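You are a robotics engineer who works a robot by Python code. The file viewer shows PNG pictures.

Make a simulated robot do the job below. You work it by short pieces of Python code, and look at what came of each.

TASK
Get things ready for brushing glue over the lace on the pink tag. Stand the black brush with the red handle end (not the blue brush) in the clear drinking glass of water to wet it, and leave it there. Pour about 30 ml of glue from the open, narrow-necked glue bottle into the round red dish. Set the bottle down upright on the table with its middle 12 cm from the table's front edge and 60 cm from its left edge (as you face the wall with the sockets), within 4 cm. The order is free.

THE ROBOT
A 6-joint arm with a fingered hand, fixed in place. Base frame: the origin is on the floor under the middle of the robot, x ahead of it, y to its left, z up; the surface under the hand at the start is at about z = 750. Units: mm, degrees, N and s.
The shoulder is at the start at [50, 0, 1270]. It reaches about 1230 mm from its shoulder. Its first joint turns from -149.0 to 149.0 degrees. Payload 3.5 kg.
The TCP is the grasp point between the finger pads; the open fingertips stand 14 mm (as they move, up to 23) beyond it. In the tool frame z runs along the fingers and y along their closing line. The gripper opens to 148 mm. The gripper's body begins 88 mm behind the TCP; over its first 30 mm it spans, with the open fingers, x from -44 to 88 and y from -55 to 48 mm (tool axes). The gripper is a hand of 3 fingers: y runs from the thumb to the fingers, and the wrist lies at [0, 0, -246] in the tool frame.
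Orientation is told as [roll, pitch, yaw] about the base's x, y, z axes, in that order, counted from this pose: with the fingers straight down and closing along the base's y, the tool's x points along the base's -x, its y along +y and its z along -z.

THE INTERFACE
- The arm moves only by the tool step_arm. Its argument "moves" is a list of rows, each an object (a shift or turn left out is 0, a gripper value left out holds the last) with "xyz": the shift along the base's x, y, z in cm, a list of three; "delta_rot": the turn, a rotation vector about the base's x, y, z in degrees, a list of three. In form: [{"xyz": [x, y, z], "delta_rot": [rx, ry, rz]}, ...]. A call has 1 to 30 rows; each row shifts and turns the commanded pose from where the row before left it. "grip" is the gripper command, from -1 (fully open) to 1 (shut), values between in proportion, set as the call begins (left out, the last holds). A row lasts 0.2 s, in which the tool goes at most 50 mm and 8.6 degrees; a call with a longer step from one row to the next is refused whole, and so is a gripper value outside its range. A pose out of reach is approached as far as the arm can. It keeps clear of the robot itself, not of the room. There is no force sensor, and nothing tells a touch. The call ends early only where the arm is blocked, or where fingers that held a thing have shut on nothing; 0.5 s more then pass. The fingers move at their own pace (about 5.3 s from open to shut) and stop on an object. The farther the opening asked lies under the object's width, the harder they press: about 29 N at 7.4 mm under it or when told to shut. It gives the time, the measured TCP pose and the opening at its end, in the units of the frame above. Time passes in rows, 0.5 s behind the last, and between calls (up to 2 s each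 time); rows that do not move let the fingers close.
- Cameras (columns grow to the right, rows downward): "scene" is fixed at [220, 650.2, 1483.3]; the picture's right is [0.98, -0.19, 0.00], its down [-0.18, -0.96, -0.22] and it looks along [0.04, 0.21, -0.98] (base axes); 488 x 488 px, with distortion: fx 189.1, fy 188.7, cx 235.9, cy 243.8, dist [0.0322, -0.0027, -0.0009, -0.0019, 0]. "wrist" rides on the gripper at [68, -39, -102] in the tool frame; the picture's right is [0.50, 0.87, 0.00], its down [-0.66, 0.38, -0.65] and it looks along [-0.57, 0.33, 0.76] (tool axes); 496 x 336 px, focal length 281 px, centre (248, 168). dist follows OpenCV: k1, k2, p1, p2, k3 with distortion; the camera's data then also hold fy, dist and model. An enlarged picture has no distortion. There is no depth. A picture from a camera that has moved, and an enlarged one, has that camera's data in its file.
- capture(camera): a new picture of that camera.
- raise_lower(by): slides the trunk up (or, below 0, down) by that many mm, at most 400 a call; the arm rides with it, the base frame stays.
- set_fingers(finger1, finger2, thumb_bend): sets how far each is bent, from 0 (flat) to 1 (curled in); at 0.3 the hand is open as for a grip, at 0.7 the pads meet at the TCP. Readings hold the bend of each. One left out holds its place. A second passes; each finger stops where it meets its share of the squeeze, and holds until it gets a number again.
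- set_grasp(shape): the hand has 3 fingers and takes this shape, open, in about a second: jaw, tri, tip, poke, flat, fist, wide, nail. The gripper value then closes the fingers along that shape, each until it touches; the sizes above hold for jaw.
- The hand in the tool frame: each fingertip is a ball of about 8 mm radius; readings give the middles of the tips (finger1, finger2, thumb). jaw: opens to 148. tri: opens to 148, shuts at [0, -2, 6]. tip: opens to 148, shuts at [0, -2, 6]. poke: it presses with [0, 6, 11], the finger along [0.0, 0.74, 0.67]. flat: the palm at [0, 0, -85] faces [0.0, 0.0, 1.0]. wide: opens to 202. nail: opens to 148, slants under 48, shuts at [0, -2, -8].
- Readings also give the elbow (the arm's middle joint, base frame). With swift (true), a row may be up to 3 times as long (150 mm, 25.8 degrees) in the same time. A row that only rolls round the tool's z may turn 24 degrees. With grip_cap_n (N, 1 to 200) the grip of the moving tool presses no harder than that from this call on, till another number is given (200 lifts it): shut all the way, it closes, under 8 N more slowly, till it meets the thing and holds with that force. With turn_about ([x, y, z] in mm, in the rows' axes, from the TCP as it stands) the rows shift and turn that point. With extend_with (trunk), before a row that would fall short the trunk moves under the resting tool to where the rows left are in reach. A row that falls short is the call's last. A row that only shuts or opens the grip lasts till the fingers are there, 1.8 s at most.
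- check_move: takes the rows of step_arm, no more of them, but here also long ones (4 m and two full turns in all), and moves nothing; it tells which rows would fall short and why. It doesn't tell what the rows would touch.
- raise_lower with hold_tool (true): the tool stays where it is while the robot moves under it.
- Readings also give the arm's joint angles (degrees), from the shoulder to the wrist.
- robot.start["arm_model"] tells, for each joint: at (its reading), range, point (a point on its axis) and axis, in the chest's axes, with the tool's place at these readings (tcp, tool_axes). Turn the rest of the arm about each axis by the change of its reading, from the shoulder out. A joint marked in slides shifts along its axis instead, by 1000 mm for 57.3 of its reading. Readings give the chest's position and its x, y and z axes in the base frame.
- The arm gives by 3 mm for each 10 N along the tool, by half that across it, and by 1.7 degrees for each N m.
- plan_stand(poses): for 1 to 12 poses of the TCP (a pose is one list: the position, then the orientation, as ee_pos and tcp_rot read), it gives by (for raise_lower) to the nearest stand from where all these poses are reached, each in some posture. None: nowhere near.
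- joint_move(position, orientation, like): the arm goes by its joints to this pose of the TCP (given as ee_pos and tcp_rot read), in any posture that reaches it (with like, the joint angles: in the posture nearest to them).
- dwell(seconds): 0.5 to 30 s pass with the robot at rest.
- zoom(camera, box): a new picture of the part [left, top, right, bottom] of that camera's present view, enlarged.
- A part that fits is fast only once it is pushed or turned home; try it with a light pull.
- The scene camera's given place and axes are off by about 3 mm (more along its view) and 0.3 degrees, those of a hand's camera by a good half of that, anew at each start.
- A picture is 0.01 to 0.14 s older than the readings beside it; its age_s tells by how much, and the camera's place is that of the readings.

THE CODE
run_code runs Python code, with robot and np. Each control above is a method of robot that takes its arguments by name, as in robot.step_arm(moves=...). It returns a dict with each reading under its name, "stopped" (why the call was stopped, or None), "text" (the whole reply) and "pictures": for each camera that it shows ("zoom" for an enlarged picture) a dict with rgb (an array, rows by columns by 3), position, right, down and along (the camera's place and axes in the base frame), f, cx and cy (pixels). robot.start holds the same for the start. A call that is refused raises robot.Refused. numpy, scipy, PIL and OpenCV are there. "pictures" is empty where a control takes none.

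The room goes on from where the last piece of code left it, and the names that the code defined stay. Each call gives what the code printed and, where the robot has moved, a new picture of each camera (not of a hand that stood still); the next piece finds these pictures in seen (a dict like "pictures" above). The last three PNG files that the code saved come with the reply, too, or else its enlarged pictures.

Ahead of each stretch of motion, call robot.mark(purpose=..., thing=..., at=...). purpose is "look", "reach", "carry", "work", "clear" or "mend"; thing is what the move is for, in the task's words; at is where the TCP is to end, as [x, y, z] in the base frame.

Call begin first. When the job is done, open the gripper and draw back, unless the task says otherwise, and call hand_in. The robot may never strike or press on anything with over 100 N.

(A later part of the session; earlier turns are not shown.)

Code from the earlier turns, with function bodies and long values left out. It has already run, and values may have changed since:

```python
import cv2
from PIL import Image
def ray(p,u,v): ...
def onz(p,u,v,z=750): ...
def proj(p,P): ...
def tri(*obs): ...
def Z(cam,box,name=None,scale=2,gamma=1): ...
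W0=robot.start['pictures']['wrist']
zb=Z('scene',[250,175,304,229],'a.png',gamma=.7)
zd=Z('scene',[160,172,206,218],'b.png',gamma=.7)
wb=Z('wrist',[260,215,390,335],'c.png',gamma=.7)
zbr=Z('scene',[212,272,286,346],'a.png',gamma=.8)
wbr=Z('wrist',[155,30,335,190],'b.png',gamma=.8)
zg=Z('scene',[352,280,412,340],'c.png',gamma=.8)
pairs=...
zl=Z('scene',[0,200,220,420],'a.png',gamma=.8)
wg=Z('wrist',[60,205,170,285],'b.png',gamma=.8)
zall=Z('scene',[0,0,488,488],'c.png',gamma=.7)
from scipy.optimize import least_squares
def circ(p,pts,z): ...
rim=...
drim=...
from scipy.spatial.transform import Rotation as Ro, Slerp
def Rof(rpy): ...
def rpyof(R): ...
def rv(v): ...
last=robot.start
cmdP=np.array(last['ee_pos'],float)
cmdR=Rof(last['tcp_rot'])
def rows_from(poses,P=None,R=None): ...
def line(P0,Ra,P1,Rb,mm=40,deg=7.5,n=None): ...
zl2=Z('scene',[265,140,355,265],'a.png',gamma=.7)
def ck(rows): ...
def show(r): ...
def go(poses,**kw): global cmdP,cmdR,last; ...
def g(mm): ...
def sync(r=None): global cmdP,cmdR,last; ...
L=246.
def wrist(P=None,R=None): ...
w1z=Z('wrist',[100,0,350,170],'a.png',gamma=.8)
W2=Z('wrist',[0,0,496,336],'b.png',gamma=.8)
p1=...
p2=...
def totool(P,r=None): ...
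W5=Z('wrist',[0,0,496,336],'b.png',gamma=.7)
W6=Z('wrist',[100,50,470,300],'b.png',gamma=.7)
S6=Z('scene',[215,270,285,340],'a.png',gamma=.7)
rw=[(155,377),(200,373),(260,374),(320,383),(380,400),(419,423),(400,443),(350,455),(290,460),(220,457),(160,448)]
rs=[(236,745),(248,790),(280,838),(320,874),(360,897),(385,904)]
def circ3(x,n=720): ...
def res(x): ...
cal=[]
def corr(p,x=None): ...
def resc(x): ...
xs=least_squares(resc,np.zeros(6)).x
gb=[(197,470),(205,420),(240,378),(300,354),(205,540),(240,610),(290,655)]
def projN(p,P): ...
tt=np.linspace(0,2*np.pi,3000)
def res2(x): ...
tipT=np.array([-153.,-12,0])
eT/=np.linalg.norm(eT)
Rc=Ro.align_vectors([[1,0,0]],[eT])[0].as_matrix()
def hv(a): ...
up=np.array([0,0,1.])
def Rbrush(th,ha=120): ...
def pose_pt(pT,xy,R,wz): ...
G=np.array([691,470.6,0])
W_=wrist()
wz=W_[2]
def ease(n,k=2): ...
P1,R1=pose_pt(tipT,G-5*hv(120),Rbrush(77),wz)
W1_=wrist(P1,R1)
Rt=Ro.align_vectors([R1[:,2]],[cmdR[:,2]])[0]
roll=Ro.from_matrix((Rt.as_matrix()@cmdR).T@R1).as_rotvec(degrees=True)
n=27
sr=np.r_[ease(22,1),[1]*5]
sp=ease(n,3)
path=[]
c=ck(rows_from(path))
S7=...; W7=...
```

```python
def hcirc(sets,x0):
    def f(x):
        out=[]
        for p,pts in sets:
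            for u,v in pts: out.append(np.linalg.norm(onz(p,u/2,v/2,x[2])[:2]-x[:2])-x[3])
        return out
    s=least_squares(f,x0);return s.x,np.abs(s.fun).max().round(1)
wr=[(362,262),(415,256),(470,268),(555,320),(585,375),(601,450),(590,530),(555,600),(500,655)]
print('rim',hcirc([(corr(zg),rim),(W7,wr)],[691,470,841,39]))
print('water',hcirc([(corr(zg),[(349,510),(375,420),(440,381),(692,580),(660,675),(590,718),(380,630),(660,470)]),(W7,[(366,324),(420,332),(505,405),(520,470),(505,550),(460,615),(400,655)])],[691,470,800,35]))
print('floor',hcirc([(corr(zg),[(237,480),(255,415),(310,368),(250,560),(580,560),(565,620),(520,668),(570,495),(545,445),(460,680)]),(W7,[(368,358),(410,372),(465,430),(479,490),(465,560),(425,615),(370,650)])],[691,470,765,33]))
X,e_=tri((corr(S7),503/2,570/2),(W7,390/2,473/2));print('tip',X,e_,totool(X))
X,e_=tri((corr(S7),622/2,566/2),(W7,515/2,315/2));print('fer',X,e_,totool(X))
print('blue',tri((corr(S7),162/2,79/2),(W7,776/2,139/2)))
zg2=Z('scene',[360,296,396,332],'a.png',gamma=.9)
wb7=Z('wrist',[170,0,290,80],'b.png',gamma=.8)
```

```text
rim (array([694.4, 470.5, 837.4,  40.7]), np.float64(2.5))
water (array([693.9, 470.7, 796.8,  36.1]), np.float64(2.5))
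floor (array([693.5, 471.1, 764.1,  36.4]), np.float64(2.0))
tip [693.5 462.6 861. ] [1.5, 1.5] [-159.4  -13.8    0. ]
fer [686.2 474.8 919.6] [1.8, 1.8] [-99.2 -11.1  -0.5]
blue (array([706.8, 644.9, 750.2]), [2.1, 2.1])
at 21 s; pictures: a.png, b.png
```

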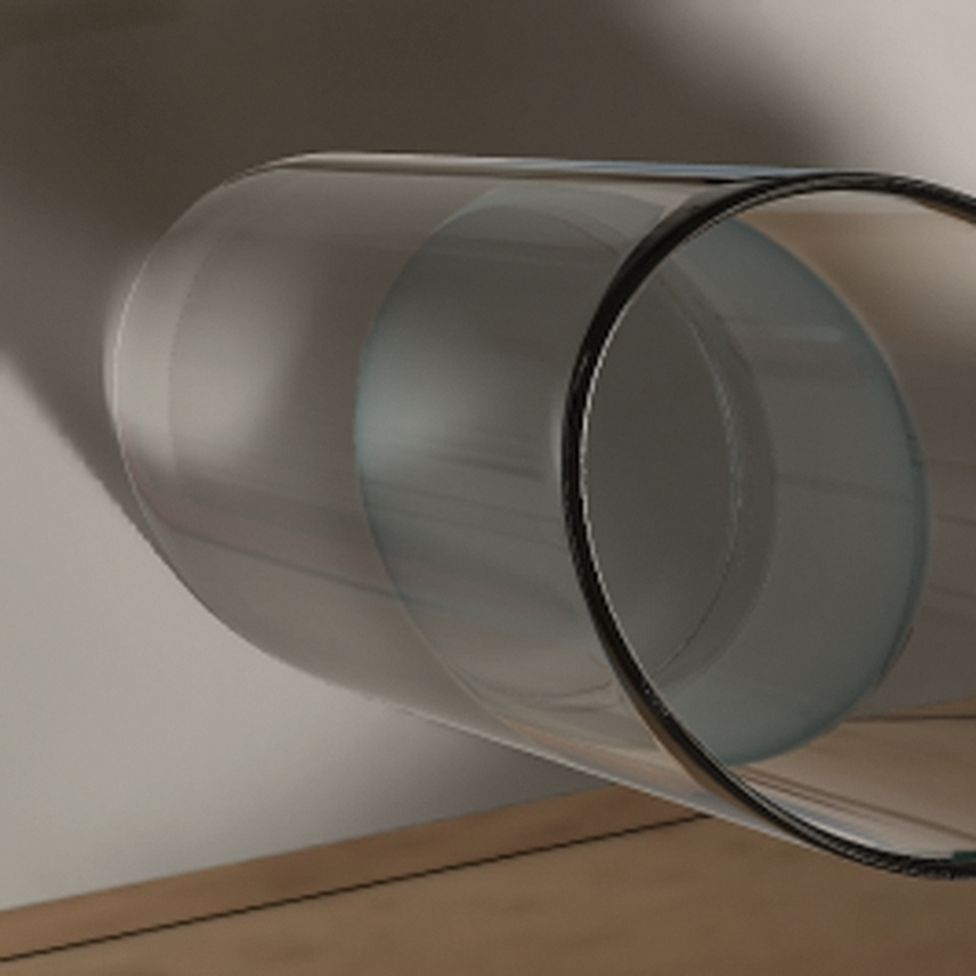

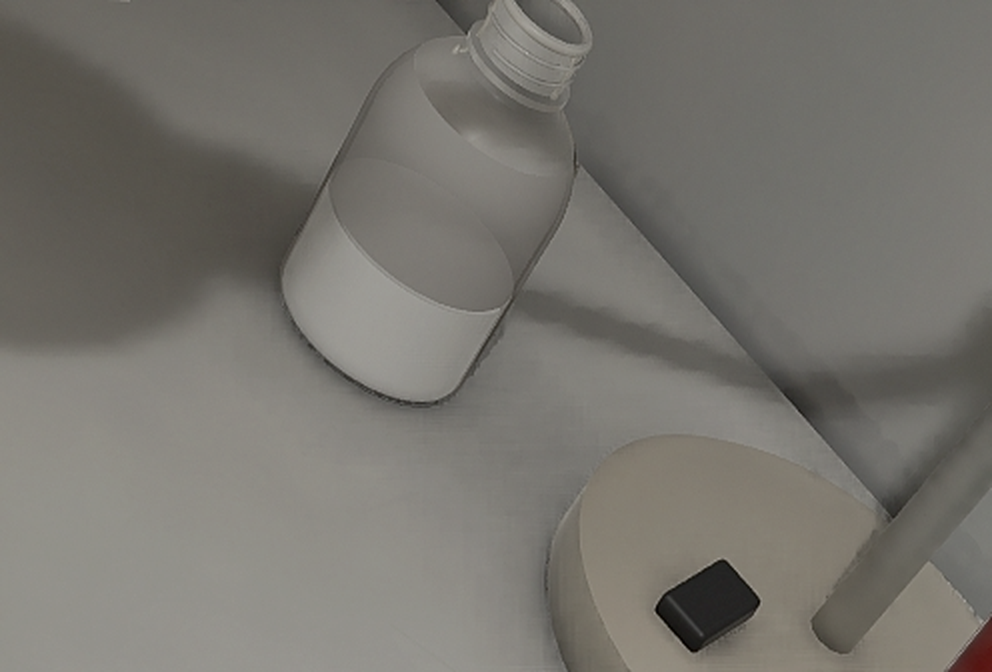

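```python
fl=[(170,400),(178,300),(205,230),(178,500),(776,500),(765,410),(735,335),(758,600),(705,675)]
for z in (758,761,764,767): print(z,circ(corr(zg2),fl,z))
print('base',circ(corr(zg2),[(113,400),(125,310),(165,232),(225,182),(130,490)],750))
for z in (837,841,845): print('wrist rim',z,circ(W7,wr,z))
print('wrist water',circ(W7,[(366,324),(420,332),(505,405),(520,470),(505,550),(460,615),(400,655)],800))
print('wrist floor',circ(W7,[(368,358),(410,372),(465,430),(479,490),(465,560),(425,615),(370,650)],763))
print('blue',onz(corr(S7),162/2,79/2,751),onz(W7,776/2,139/2,751))
print('tip',np.array(last['ee_pos'])+Rof(last['tcp_rot'])@tipT, proj(W7,np.array(last['ee_pos'])+Rof(last['tcp_rot'])@tipT)*2, proj(corr(S7),np.array(last['ee_pos'])+Rof(last['tcp_rot'])@tipT)*2)
print(totool(W7['position']))
```

```text
758 (array([698.6, 467.9,  40.1]), np.float64(0.9))
761 (array([696.6, 468.7,  39.9]), np.float64(0.9))
764 (array([694.7, 469.4,  39.8]), np.float64(0.9))
767 (array([692.7, 470.2,  39.6]), np.float64(0.9))
base (array([692.9, 468.9,  35.9]), np.float64(0.1))
wrist rim 837 (array([695.7, 471.9,  40.9]), np.float64(0.4))
wrist rim 841 (array([695.5, 470.9,  40.3]), np.float64(0.4))
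wrist rim 845 (array([695.3, 470. ,  39.7]), np.float64(0.4))
wrist water (array([695.3, 472.2,  34.9]), np.float64(0.2))
wrist floor (array([695.6, 474.1,  34. ]), np.float64(0.5))
blue [704.3 643.7 751. ] [708.3 646.2 751. ]
tip [694.  464.7 867.3] [400.7 462. ] [519.6 562.5]
[  68.2  -40.1 -101.7]
at 21 s; pictures: none, as the robot has not moved
```

```python
o,d=ray(W7,390/2,473/2)
ts=np.linspace(200,300,1001);TT=np.array([totool(o+d*t) for t in ts]);tipT=TT[np.argmin(abs(TT[:,0]+153.5))];print(tipT)
eT=np.array([0,-5,-3])-tipT;eT/=np.linalg.norm(eT)
G=np.array([695.3,471.8,0])
Rf=Rbrush(53.5);print('elev',np.degrees(np.arcsin((Rf@eT)[2])),np.degrees(np.arctan2((Rf@eT)[1],(Rf@eT)[0])))
wzf=766-(Rf@tipT)[2]-L*Rf[2,2];print(wzf,wrist()[2])
r=robot.raise_lower(by=float(wzf-wrist()[2]));show(r);sync(r)
wz=wrist()[2]
path=[]
for s in ease(12,2):
    th=77+(56-77)*s
    P,R=pose_pt(tipT,G-(7+18*s)*hv(120),Rbrush(th),wz);path.append((P,R))
    tp=P+R@tipT;e=R@eT;q=tp+e*(841-tp[2])/e[2]
    print(round(th,1),tp,round((q-G)@hv(120),1))
c=ck(rows_from(path));print(c)
if c.startswith('every'):
    r=go(path)
    W8=Z('wrist',[40,180,270,336],'b.png',gamma=.7)
    S8=Z('scene',[355,275,435,355],'a.png',gamma=.8)
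```

```text
[-153.5  -13.1   -2. ]
elev 52.85543673218936 119.3675741495493
1036.7453349634743 1075.7962532186718
{'stopped': None, 'time_s': 22.1, 'ee_pos': [680.1, 500.2, 977.6], 'tcp_rot': [11.4, 75.9, -48.5], 'finger_gap': 6.1, 'shape': 'nail', 'bend': [0.75, 0.75, 0.6], 'fingertips': [[5.2, 4.6, -9.5], [-6.2, 4.5, -9.3], [0.7, -13.4, -8.5]], 'joint angles': [-21.4, 0.0, 10.7, 10.2, 76.0, -98.2, -4.9], 'elbow': [708.0, 254.7, 1035.1], 'trunk travel left (down, up)': [-552.0, 418.0], 'chest position': [-0.4, -0.3, 1035.0]}
76.3 [699.1 465.2 825.4] -3.6
74.9 [699.7 464.2 820.7] -3.1
72.8 [700.6 462.6 813.8] -1.8
70.7 [701.5 461.1 807.2] -0.1
68.6 [702.4 459.5 800.9] 2.0
66.5 [703.3 457.9 795. ] 4.6
64.4 [704.2 456.4 789.3] 7.7
62.3 [705.1 454.8 784. ] 11.1
60.2 [706.  453.3 779.1] 15.0
58.1 [706.9 451.7 774.5] 19.3
56.7 [707.5 450.7 771.6] 22.3
56.0 [707.8 450.1 770.2] 23.9
every row is in reach
{'stopped': None, 'time_s': 24.8, 'ee_pos': [668.0, 531.1, 894.6], 'tcp_rot': [3.4, 54.8, -55.7], 'finger_gap': 6.1, 'shape': 'nail', 'bend': [0.75, 0.75, 0.6], 'fingertips': [[5.2, 4.6, -9.5], [-6.2, 4.5, -9.3], [0.7, -13.4, -8.5]], 'joint angles': [-26.4, 0.0, 10.6, 10.1, 54.7, -92.9, -4.6], 'elbow': [678.5, 315.0, 1035.7], "joints allow a turn about the tool's z of": [170.0, -160.0], 'trunk travel left (down, up)': [-552.0, 418.0], 'chest position': [-0.2, 1.0, 1036.4]}
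err [-0.   0.  -0.6] [-0.2  0.1  0. ]
at 25 s; pictures: scene, wrist, b.png, a.png
```

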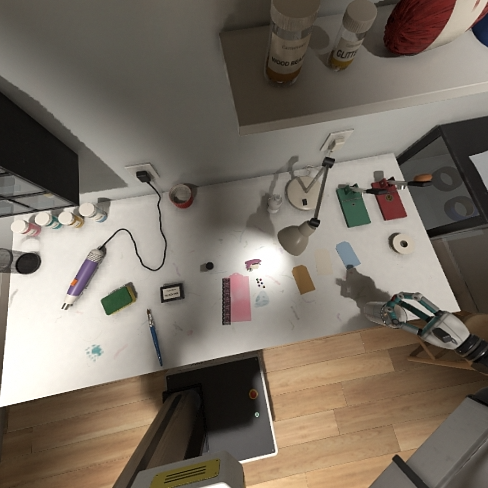

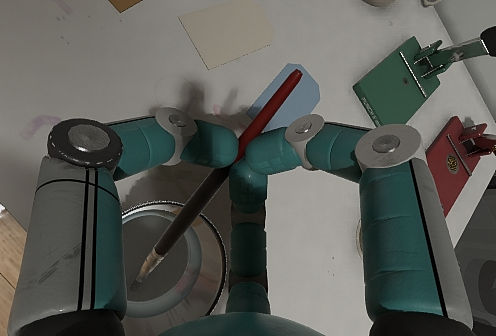

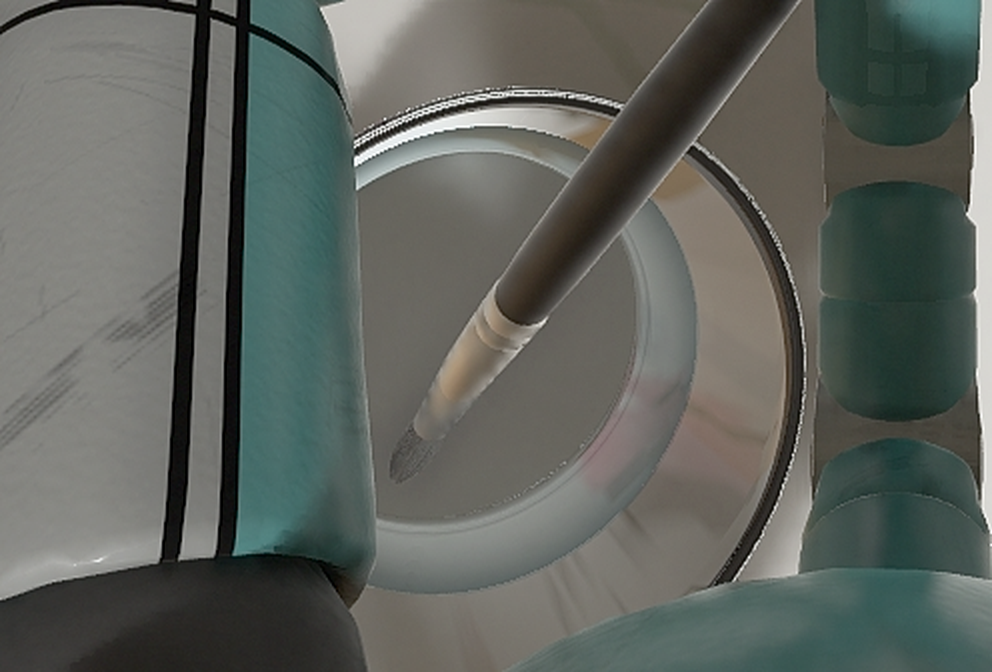

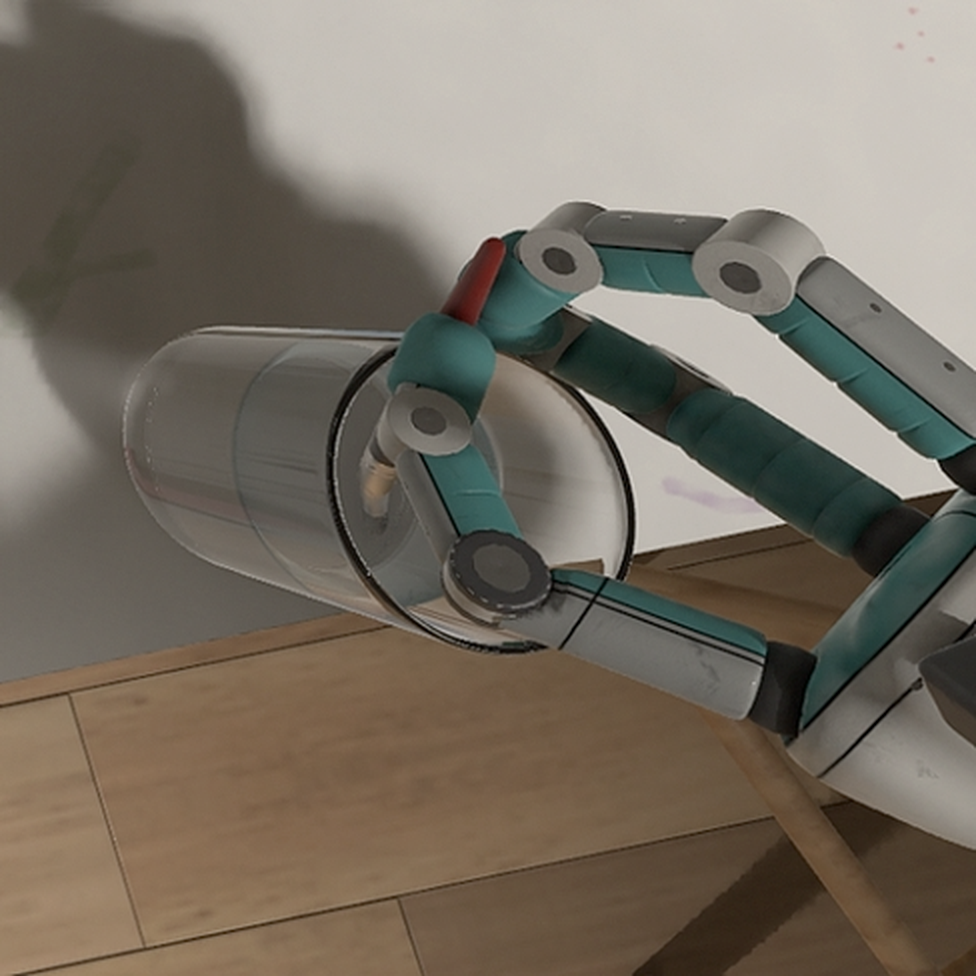

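```python
wr8=[(356,148),(430,103),(530,86),(615,101),(700,145),(770,225),(805,370),(790,470),(738,578)]
c8=hcirc([(W7,wr),(W8,wr8)],[695,471,841,40]);print(c8)
cg=circ(W8,wr8,c8[0][2]);print(cg, circ(W8,wr8,841))
G=np.array([*circ(W8,wr8,841)[0][:2],0])
path=[]
for s in (.4,.8,1):
    P,R=pose_pt(tipT,G-(25+3.5*s)*hv(120),Rbrush(56-3*s),wz);path.append((P,R))
    tp=P+R@tipT;e=R@eT;q=tp+e*(841-tp[2])/e[2]
    print(tp,round((q-G)@hv(120),1))
if np.linalg.norm(G[:2]-[695.3,471.8])<3 and abs(c8[0][2]-841)<3:
    r=go(path)
    W9=Z('wrist',[40,180,270,336],'c.png',gamma=.7)
    robot.mark(purpose='clear',thing='black brush with the red handle end',at=[float(x) for x in cmdP])
    r=go([(cmdP,cmdR)],grip=g(42))
    W10=Z('wrist',[0,0,496,336],'b.png',gamma=.7)
    S10=Z('scene',[355,275,435,355],'a.png',gamma=.8)
```

```text
(array([695.6, 470.7, 844.6,  38.8]), np.float64(1.5))
(array([695.4, 471.7,  37.7]), np.float64(0.7)) (array([696.3, 471.7,  38.5]), np.float64(0.7))
[709.5 448.9 767.9] 26.4
[710.2 447.7 765.8] 29.0
[710.5 447.  764.7] 30.3
at 25 s; pictures: none, as the robot has not moved
```

```python
G=np.array([695.8,471.7,0])
path=[pose_pt(tipT,G-(25+3.5*s)*hv(120),Rbrush(56-2.4*s),wz) for s in (.5,1)]
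r=go(path)
W9=Z('wrist',[40,180,270,336],'c.png',gamma=.7)
robot.mark(purpose='clear',thing='black brush with the red handle end',at=[float(x) for x in cmdP])
r=go([(cmdP,cmdR)],grip=g(42))
W10=Z('wrist',[0,0,496,336],'b.png',gamma=.7)
S10=Z('scene',[355,275,435,355],'a.png',gamma=.8)
```

```text
{'stopped': None, 'time_s': 25.7, 'ee_pos': [667.5, 530.7, 887.0], 'tcp_rot': [3.2, 52.4, -56.0], 'finger_gap': 6.1, 'shape': 'nail', 'bend': [0.75, 0.75, 0.6], 'fingertips': [[5.2, 4.6, -9.5], [-6.2, 4.5, -9.3], [0.7, -13.4, -8.5]], 'joint angles': [-27.0, 0.0, 10.6, 10.1, 52.4, -92.4, -4.4], 'elbow': [677.5, 315.7, 1037.4], "joints allow a turn about the tool's z of": [170.0, -160.0], 'trunk travel left (down, up)': [-552.0, 418.0], 'chest position': [-0.2, 1.0, 1036.4]}
err [-0.2 -1.7  0.1] [-0.2  0.1 -0.1]
{'stopped': None, 'time_s': 26.6, 'ee_pos': [667.4, 530.9, 886.8], 'tcp_rot': [3.3, 52.2, -55.9], 'finger_gap': 44.9, 'shape': 'nail', 'bend': [0.63, 0.63, 0.51], 'fingertips': [[24.6, 15.1, -7.7], [-25.4, 13.8, -7.8], [0.0, -28.9, -7.8]], 'joint angles': [-27.0, 0.0, 10.6, 10.1, 52.4, -92.4, -4.3], 'elbow': [677.5, 315.7, 1037.4], "joints allow a turn about the tool's z of": [170.0, -160.0], 'trunk travel left (down, up)': [-552.0, 418.0], 'chest position': [-0.2, 1.0, 1036.4]}
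err [-0.3 -1.5 -0.1] [-0.3 -0.1 -0.1]
at 27 s; pictures: scene, wrist, c.png, b.png, a.png
```

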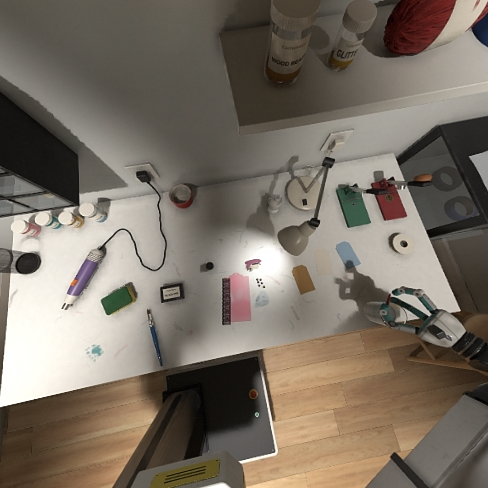

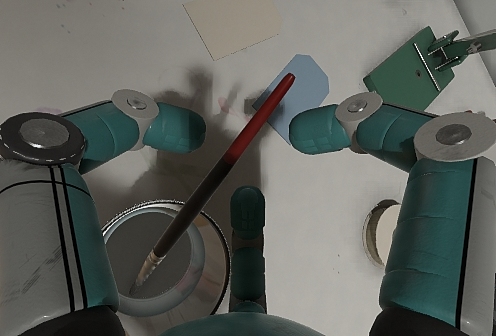

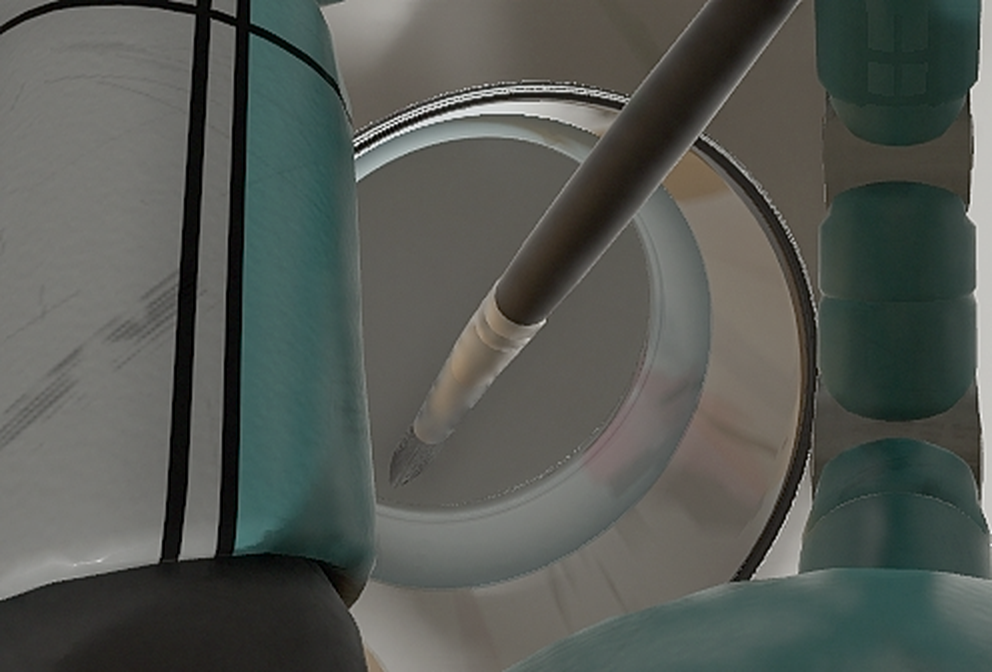

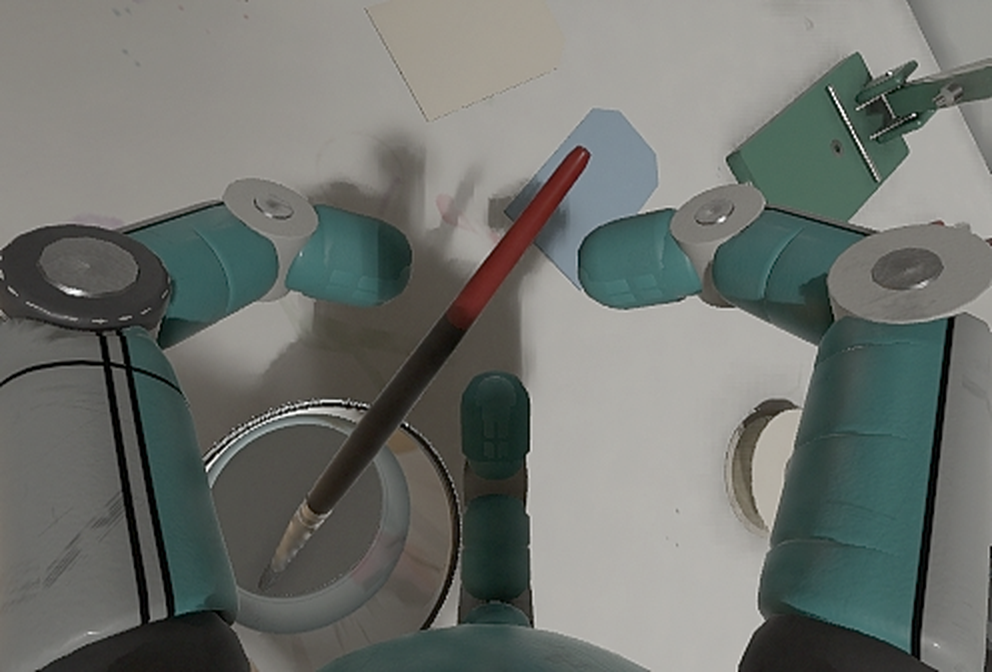

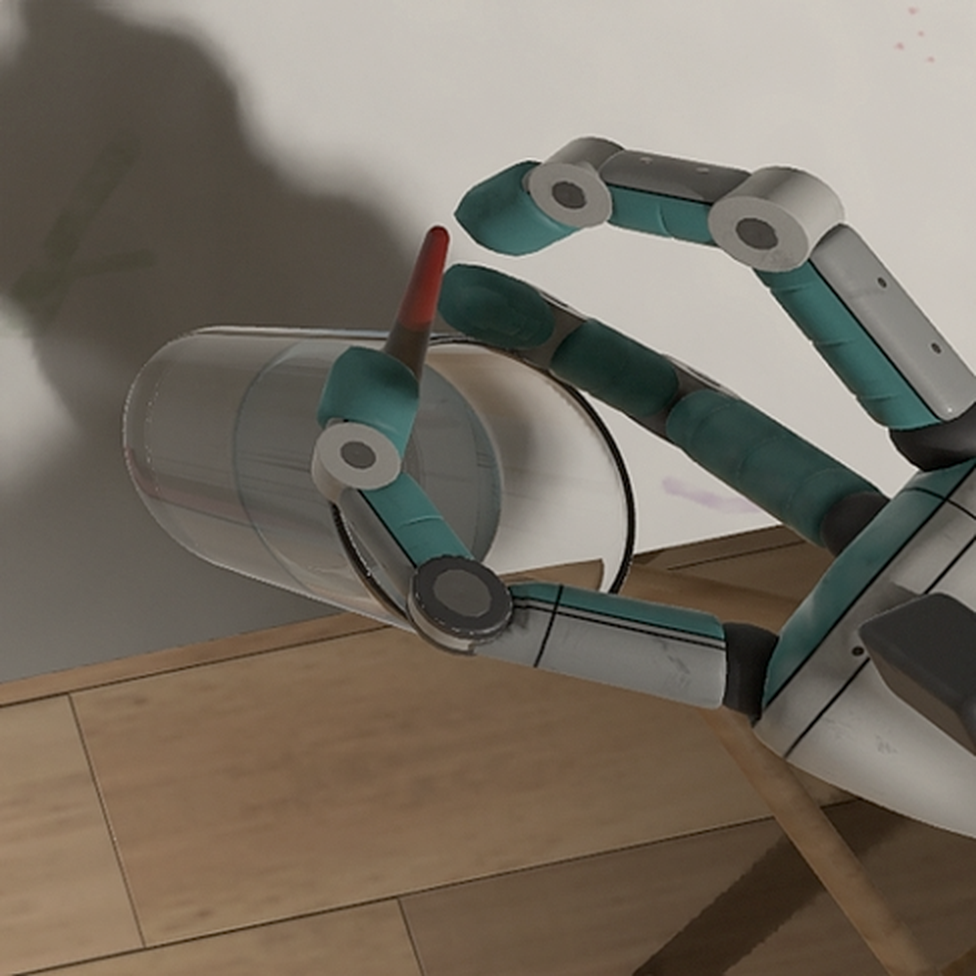

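```python
def ony(p,u,v,y):
    o,d=ray(p,u,v); return o+d*(y-o[1])/d[1]
ca=corr(zall)
sb=ony(ca,441/2,63/2,1083);print('shelf back',sb,'front',onz(ca,476/2,243/2,sb[2]))
print('cab',ony(ca,150/2,305/2,1083),onz(ca,152/2,405/2,ony(ca,150/2,305/2,1083)[2]))
print('socket',[ony(ca,u/2,v/2,1083) for u,v in((244,327),(295,318),(312,350),(262,360))])
print('plug',ony(ca,278/2,345/2,1050))
zp=Z('scene',[115,145,215,245],'c.png',gamma=.7)
prof=np.array([(24,0),(27.5,4),(27.5,30),(27.5,62),(26,68),(21,75),(13,80),(14,81),(12.2,83),(12.2,96.5)])
def draw(p,curves,name,gamma=.8,scale=2):
    a=(255*(p['rgb']/255.)**gamma).astype(np.uint8);a=cv2.resize(a,None,fx=scale,fy=scale,interpolation=cv2.INTER_CUBIC)
    for C,col in curves:
        C=np.asarray(C);C=C[(C-p['position'])@p['along']>5]
        for u in projN(p,C)*scale:
            if abs(u).max()<5000: cv2.circle(a,(int(round(u[0])),int(round(u[1]))),1,col,-1)
    Image.fromarray(a).save(name)
def ring(c,r,z,n=60):
    t=np.linspace(0,2*np.pi,n,endpoint=False);return np.stack([c[0]+r*np.cos(t),c[1]+r*np.sin(t),np.full(n,z)],1)
print('m7',onz(wb7,547/2,20/2,846.4),tri((wb7,547/2,20/2),(wb,628/2,384/2)))
B=np.array([425.5,934.5])
B7=onz(wb7,547/2,20/2,846.4)[:2]
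draw(wb7,[(ring(B7,r,750+z),(255,0,0)) for r,z in prof]+[(ring(B7,26.5,785),(0,255,0))],'a.png')
draw(wb,[(ring(B,r,750+z),(255,0,0)) for r,z in prof]+[(ring(B,26.5,785),(0,255,0))],'b.png')
```

```text
shelf back [ 273.6 1083.  1227.5] front [ 269.   894.  1227.5]
cab [-147.3 1083.  1011.5] [-146.4  933.2 1011.5]
socket [array([ -59.9, 1083. ,  938.5]), array([  20.4, 1083. ,  939.9]), array([  12.3, 1083. ,  851.7]), array([ -79.1, 1083. ,  846.9])]
plug [ -14.9 1050.   927.2]
m7 [429.4 936.  846.4] (array([428.2, 938. , 844.6]), [0.7, 0.7])
at 27 s; pictures: c.png, a.png, b.png
```

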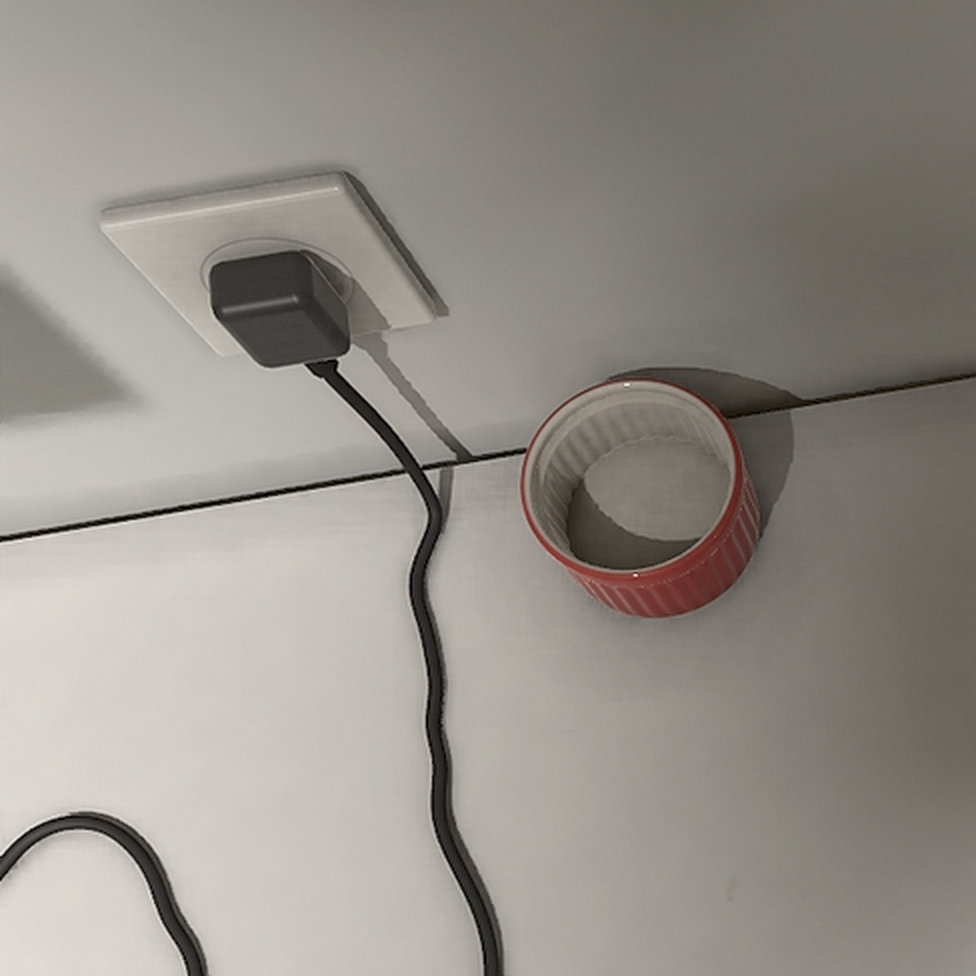

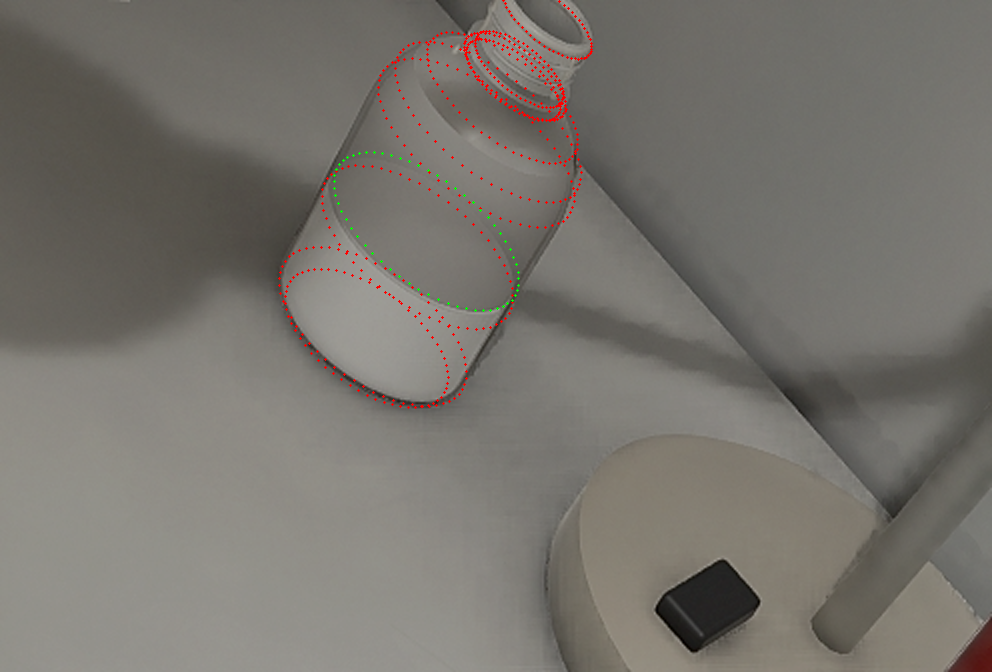

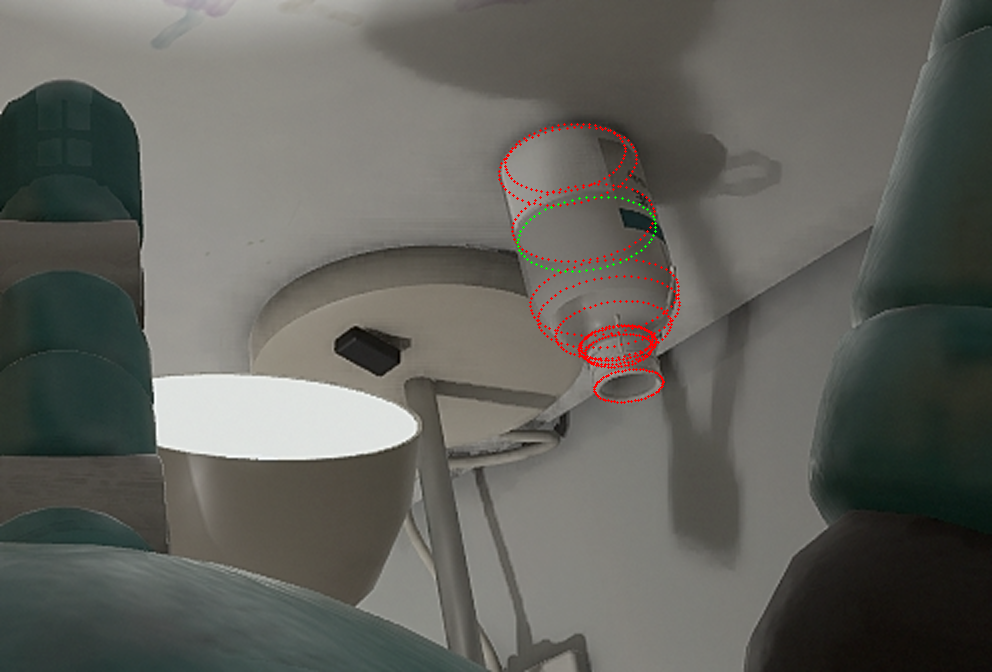

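```python
def tool_ray(p,u,v):
    # ray in the tool frame from nominal mount
    rr=np.array([.5,.866,0]);al=np.array([-.5664,.3266,.7566]);dn=np.cross(al,rr)
    d=(u-p['cx'])/p['f']*rr+(v-p['cy'])/p['f']*dn+al
    return np.array([68,-39.3,-101.7]),d/np.linalg.norm(d)
def thumbpt(p,u,v,x=9):
    o,d=tool_ray(p,u,v);return o+d*(x-o[0])/d[0]
print('nail29',thumbpt(W10,78/2,264/2,10.5),thumbpt(W10,272/2,205/2))
print('nail13',thumbpt(W5,177/2,274/2,10.5),thumbpt(W5,354/2,240/2))
print('open',thumbpt(W0,31,132,10.5),thumbpt(W0,45,62))
print('69',thumbpt(W0,10,148,10.5),thumbpt(W0,90,80))
print('base',thumbpt(W10,160/2,625/2,10))
Zh=Z('scene',[400,280,488,368],'a.png',gamma=.7)
```

```text
nail29 [ 10.5 -63.9 -45.1] [  9.  -49.5 -14.2]
nail13 [ 10.5 -54.5 -40.4] [  9.  -34.9 -13.5]
open [ 10.5 -65.1 -46.1] [  9.  -77.5 -14.7]
69 [ 10.5 -65.7 -52.7] [  9.  -64.9 -13.4]
base [ 10.  -39.1 -81.4]
at 27 s; pictures: a.png
```

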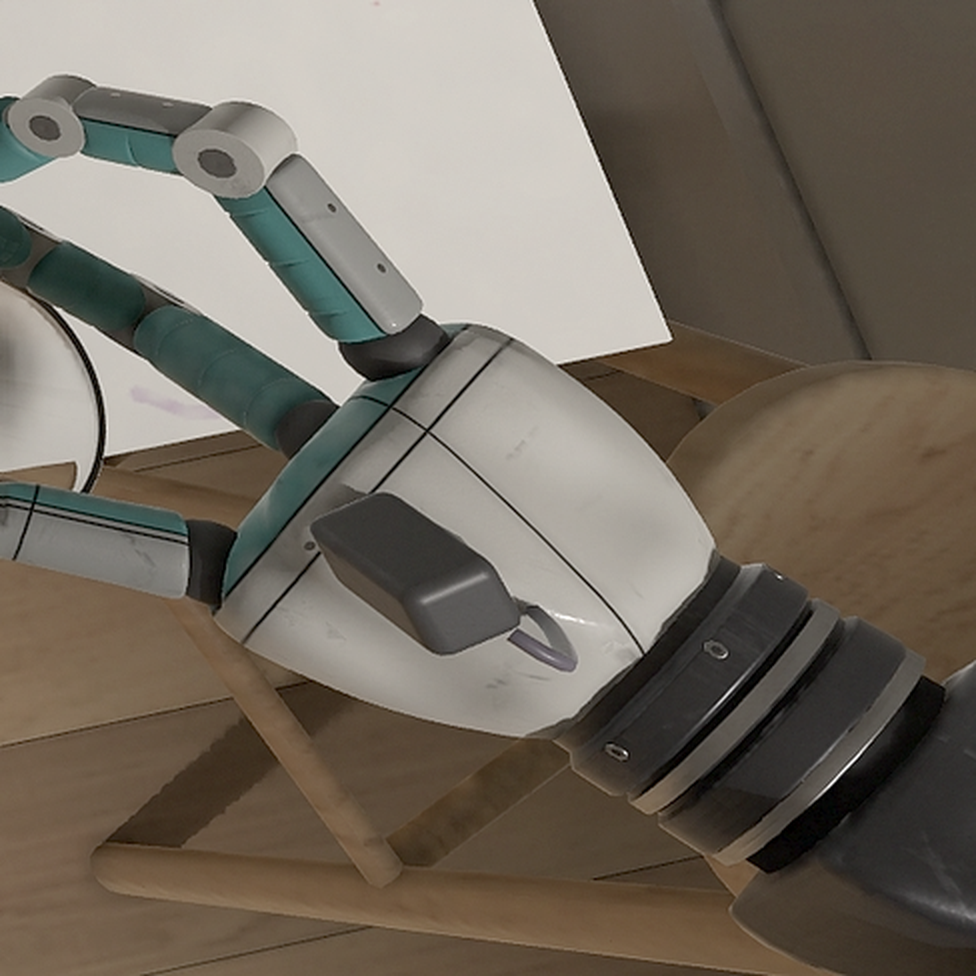

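```python
from scipy.interpolate import CubicSpline, PchipInterpolator
def finger_pts(rho,z=6):
    base=np.array([38,-88.]);t=np.array([rho,z]);D=np.linalg.norm(t-base)
    qs=np.linspace(0,1.6,200)
    def ch(q): 
        a=np.array([0,q,1.65*q]);return np.cumsum(np.array([50,34,21])[:,None]*np.stack([-np.sin(a),np.cos(a)],1),0)
    q=qs[np.argmin([abs(np.linalg.norm(ch(q)[-1])-D) for q in qs])];c=ch(q)
    an=np.arctan2(*(t-base)[::-1])-np.arctan2(*c[-1][::-1]);M=np.array([[np.cos(an),-np.sin(an)],[np.sin(an),np.cos(an)]])
    return np.vstack([base,base+c@M.T])
def handmodel(rf,rt,z=6):
    S=[]
    for ang,rho in((30,rf),(150,rf),(270,rt)):
        J=finger_pts(rho,z);u=hv(ang)
        for i,rad in enumerate((13,11,9)):
            for s in np.linspace(0,1,5):
                p=J[i]+(J[i+1]-J[i])*s;S.append([*(u*p[0])[:2],p[1],rad])
    for z_,r_ in((-110,52),(-140,48),(-180,40),(-215,48),(-246,60)): S.append([0,0,z_,r_])
    S+= [[70,-40,-108,20],[78,-45,-122,22]]
    return np.array(S)
def seg(a,b,r,n=12): return [[*(np.array(a,float)+(np.array(b)-np.array(a))*s),r] for s in np.linspace(0,1,n)]
D=np.array([67,1040.])
OB={'lamp':np.array([[406,748,910,50],[425,758,936,45]]+seg([440,766,955],[470,782,1000],30,3)+seg([470,782,1000],[560,960,1050],25)+seg([558,962,770],[560,960,1050],15)),
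'lampbase':np.array([[*p,12] for p in ring([556,962],64,764,40)]),
'brush':np.array(seg([710,447,763],[650,557,920],5,20)),'glass':np.array([[*p,3] for p in ring(G,39,843,30)]),
'dish':np.array([[*p,3] for z in(787,770) for p in ring(D,42,z,40)]),
'plug':np.array(seg([-28,1062,885],[-28,1062,915],26,3)+seg([-28,1058,865],[-28,1040,752],4,20))}
def clear(P,R,H,keys=None,arm=True):
    S=H[:,:3]@R.T+P;rr=H[:,3];out={}
    out['table']=(S[:,2]-rr-750).min();out['wall']=(1081-S[:,1]-rr).min()
    if arm:
        w=wrist(P,R);A=np.array(seg([50,0,w[2]],w,60,30));S=np.vstack([S,A[:,:3]]);rr=np.r_[rr,A[:,3]]
    for k,O in OB.items():
        if keys is None or k in keys: out[k]=(np.linalg.norm(S[:,None]-O[None,:,:3],axis=2)-rr[:,None]-O[None,:,3]).min()
    return {k:int(round(v)) for k,v in out.items()}
def Rside(head,pitch,roll=0):
    t=np.radians(pitch);h=hv(head);z=np.cos(t)*h-np.sin(t)*up;x=np.sin(t)*h+np.cos(t)*up
    return np.stack([x,np.cross(z,x),z],1)@rv([0,0,roll])
def hpr(R):
    z=R[:,2];hd=np.degrees(np.arctan2(z[1],z[0]));pt=np.degrees(-np.arcsin(z[2]))
    return hd,pt,Ro.from_matrix(Rside(hd,pt).T@R).as_rotvec(degrees=True)[2]
def kpath(keys,wz,mm=42,deg=7.5,k=2):
    # keys: wrist x,y, heading, pitch, roll
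    K=np.array(keys,float)
    def pose(q): R=Rside(*q[2:]);return np.array([q[0],q[1],wz])+L*R[:,2],R
    def cost(a,b): return max(np.linalg.norm(a[0]-b[0])/mm,np.linalg.norm(wrist(*a)-wrist(*b))/mm/1.15,np.degrees(Ro.from_matrix(a[1]@b[1].T).magnitude())/deg)
    t=np.r_[0,np.cumsum([cost(pose(a),pose(b)) for a,b in zip(K,K[1:])])]
    f=PchipInterpolator(t,K);td=np.linspace(0,t[-1],300);ps=[pose(f(x)) for x in td]
    c=np.r_[0,np.cumsum([cost(a,b) for a,b in zip(ps,ps[1:])])]
    n=int(np.ceil(c[-1]))+k
    return [pose(f(np.interp(s*c[-1],c,td))) for s in ease(n,k)]
print(finger_pts(24),finger_pts(57),finger_pts(29,-8))
B=np.array([426.,935.5,0])
Rg=Rside(15,28);Pg=np.array([B[0],B[1],790])-Rg@np.array([0,-24,6]);print(Pg,wrist(Pg,Rg),clear(Pg,Rg,handmodel(26,80)))
Wpre=wrist(Pg,Rg)-75*hv(15)
w0=wrist();h0=hpr(cmdR);print(w0,h0)
keys=[[w0[0],w0[1],*h0],[w0[0]+12,w0[1]-45,120,28,0],[700,270,118,26,0],[450,300,108,28,0],[220,450,90,28,0],[115,660,55,28,0],[Wpre[0],Wpre[1],15,28,0]]
path=kpath(keys,w0[2],mm=46,deg=8);print(len(path))
H=handmodel(29,29,-8)
for P,R in path: print(P,round(np.linalg.norm(wrist(P,R)[:2]-[50,0])),clear(P,R,H,['lamp','brush','glass']))
print(ck(rows_from(path[:30])))
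```

```text
[[ 38.  -88. ]
 [ 52.  -40. ]
 [ 39.3  -8.5]
 [ 24.    5.9]] [[ 38.  -88. ]
 [ 66.7 -47.1]
 [ 65.9 -13.1]
 [ 57.    6. ]] [[ 38.  -88. ]
 [ 64.7 -45.7]
 [ 48.5 -15.9]
 [ 29.   -8. ]]
[427.1 910.9 792.8] [217.3 854.7 908.3] {'table': 4, 'wall': 82, 'lamp': 67, 'lampbase': 56, 'brush': 385, 'glass': 439, 'dish': 168, 'plug': 235}
[ 765.3  363.2 1036.3] (np.float64(119.97047558326072), np.float64(37.42195000636913), np.float64(-2.646605018968731))
26
[670.3 528.2 895.4] 803 {'table': 110, 'wall': 520, 'lamp': 277, 'brush': 13, 'glass': 14}
[670.3 517.1 913.1] 799 {'table': 124, 'wall': 535, 'lamp': 288, 'brush': 24, 'glass': 29}
[650.2 484.4 925.5] 767 {'table': 133, 'wall': 570, 'lamp': 299, 'brush': 45, 'glass': 37}
[610.2 466.6 928.3] 719 {'table': 135, 'wall': 588, 'lamp': 289, 'brush': 64, 'glass': 41}
[566.4 467.7 928.1] 673 {'table': 135, 'wall': 588, 'lamp': 264, 'brush': 86, 'glass': 56}
[522.7 473.5 926.4] 630 {'table': 134, 'wall': 582, 'lamp': 238, 'brush': 114, 'glass': 84}
[479.5 481.2 924.2] 587 {'table': 132, 'wall': 575, 'lamp': 215, 'brush': 144, 'glass': 120}
[437.2 490.7 922.2] 548 {'table': 131, 'wall': 565, 'lamp': 194, 'brush': 177, 'glass': 159}
[396.  502.3 921. ] 511 {'table': 130, 'wall': 555, 'lamp': 178, 'brush': 211, 'glass': 200}
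[356.6 518.  920.9] 480 {'table': 130, 'wall': 540, 'lamp': 165, 'brush': 245, 'glass': 240}
[320.  541.  920.9] 460 {'table': 130, 'wall': 518, 'lamp': 152, 'brush': 274, 'glass': 278}
[286.9 569.2 920.9] 451 {'table': 130, 'wall': 491, 'lamp': 141, 'brush': 302, 'glass': 316}
[257.9 601.1 920.9] 453 {'table': 130, 'wall': 460, 'lamp': 133, 'brush': 329, 'glass': 351}
[234.1 636.2 920.9] 464 {'table': 130, 'wall': 427, 'lamp': 129, 'brush': 356, 'glass': 385}
[217.9 674.  920.9] 485 {'table': 130, 'wall': 391, 'lamp': 125, 'brush': 380, 'glass': 415}
[210.4 713.1 920.9] 515 {'table': 130, 'wall': 354, 'lamp': 121, 'brush': 401, 'glass': 440}
[209.  751.4 920.9] 551 {'table': 130, 'wall': 319, 'lamp': 120, 'brush': 421, 'glass': 462}
[213.6 787.6 920.9] 591 {'table': 130, 'wall': 278, 'lamp': 119, 'brush': 438, 'glass': 482}
[224.7 818.3 920.9] 632 {'table': 130, 'wall': 240, 'lamp': 117, 'brush': 450, 'glass': 495}
[244.7 842.7 920.9] 672 {'table': 130, 'wall': 210, 'lamp': 111, 'brush': 452, 'glass': 500}
[267.2 861.5 920.9] 709 {'table': 130, 'wall': 185, 'lamp': 102, 'brush': 446, 'glass': 501}
[288.5 875.7 920.9] 745 {'table': 130, 'wall': 165, 'lamp': 96, 'brush': 441, 'glass': 502}
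[309.5 885.3 920.9] 779 {'table': 130, 'wall': 147, 'lamp': 91, 'brush': 434, 'glass': 500}
[331.3 890.5 920.9] 811 {'table': 130, 'wall': 133, 'lamp': 84, 'brush': 423, 'glass': 492}
[346.6 891.6 920.9] 831 {'table': 130, 'wall': 127, 'lamp': 77, 'brush': 414, 'glass': 484}
[354.7 891.5 920.9] 841 {'table': 130, 'wall': 124, 'lamp': 73, 'brush': 408, 'glass': 479}
every row is in reach
at 27 s; pictures: scene, wrist
```

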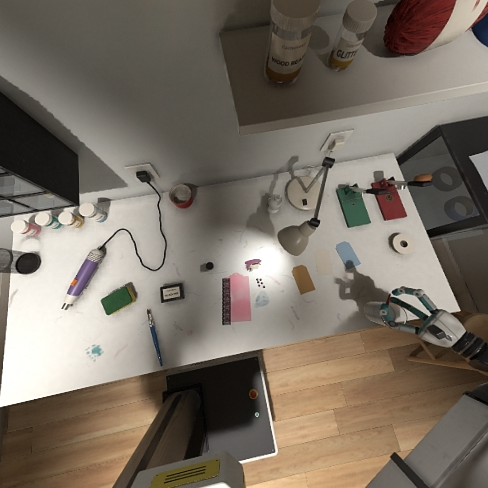

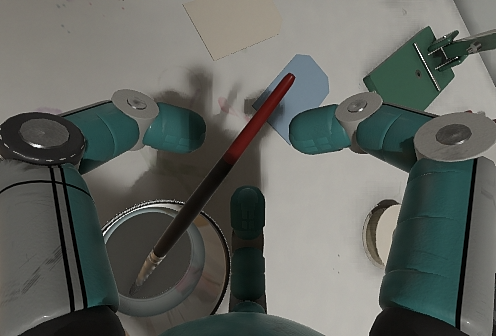

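```python
robot.mark(purpose='reach',thing='open, narrow-necked glue bottle',at=[427,911,793])
r=go(path)
r=robot.set_fingers(finger1=.6,finger2=.6,thumb_bend=.3);show(r);last=r
W11=Z('wrist',[0,0,496,336],'b.png',gamma=.7)
S11=Z('scene',[355,275,435,355],'a.png',gamma=.8)
```

```text
{'stopped': None, 'time_s': 32.2, 'ee_pos': [354.0, 890.5, 919.9], 'tcp_rot': [-0.9, 61.7, -165.8], 'finger_gap': 40.4, 'shape': 'nail', 'bend': [0.63, 0.63, 0.51], 'fingertips': [[24.6, 15.1, -7.7], [-25.4, 13.8, -7.8], [0.0, -28.9, -7.8]], 'joint angles': [-83.5, 0.0, 11.6, 11.3, -60.0, -70.9, 169.9], 'elbow': [132.3, 733.8, 1036.8], "joints allow a turn about the tool's z of": [0.0, -340.0], 'trunk travel left (down, up)': [-552.0, 418.0], 'chest position': [-0.2, 1.2, 1036.4]}
err [-0.7 -1.  -1. ] [ 0.3  0.4 -0. ]
{'stopped': None, 'time_s': 33.4, 'ee_pos': [353.8, 890.4, 920.2], 'tcp_rot': [-0.9, 61.8, -165.8], 'finger_gap': 45.2, 'shape': 'fingers', 'bend': [0.65, 0.65, 0.39], 'fingertips': [[21.0, 12.4, -5.7], [-20.4, 11.5, -4.8], [0.1, -44.9, -0.3]], 'joint angles': [-83.5, 0.0, 11.6, 11.3, -60.1, -70.9, 169.8], 'elbow': [132.3, 733.8, 1036.8], 'trunk travel left (down, up)': [-552.0, 418.0], 'chest position': [-0.2, 1.1, 1036.4]}
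at 33 s; pictures: scene, wrist, b.png, a.png
```

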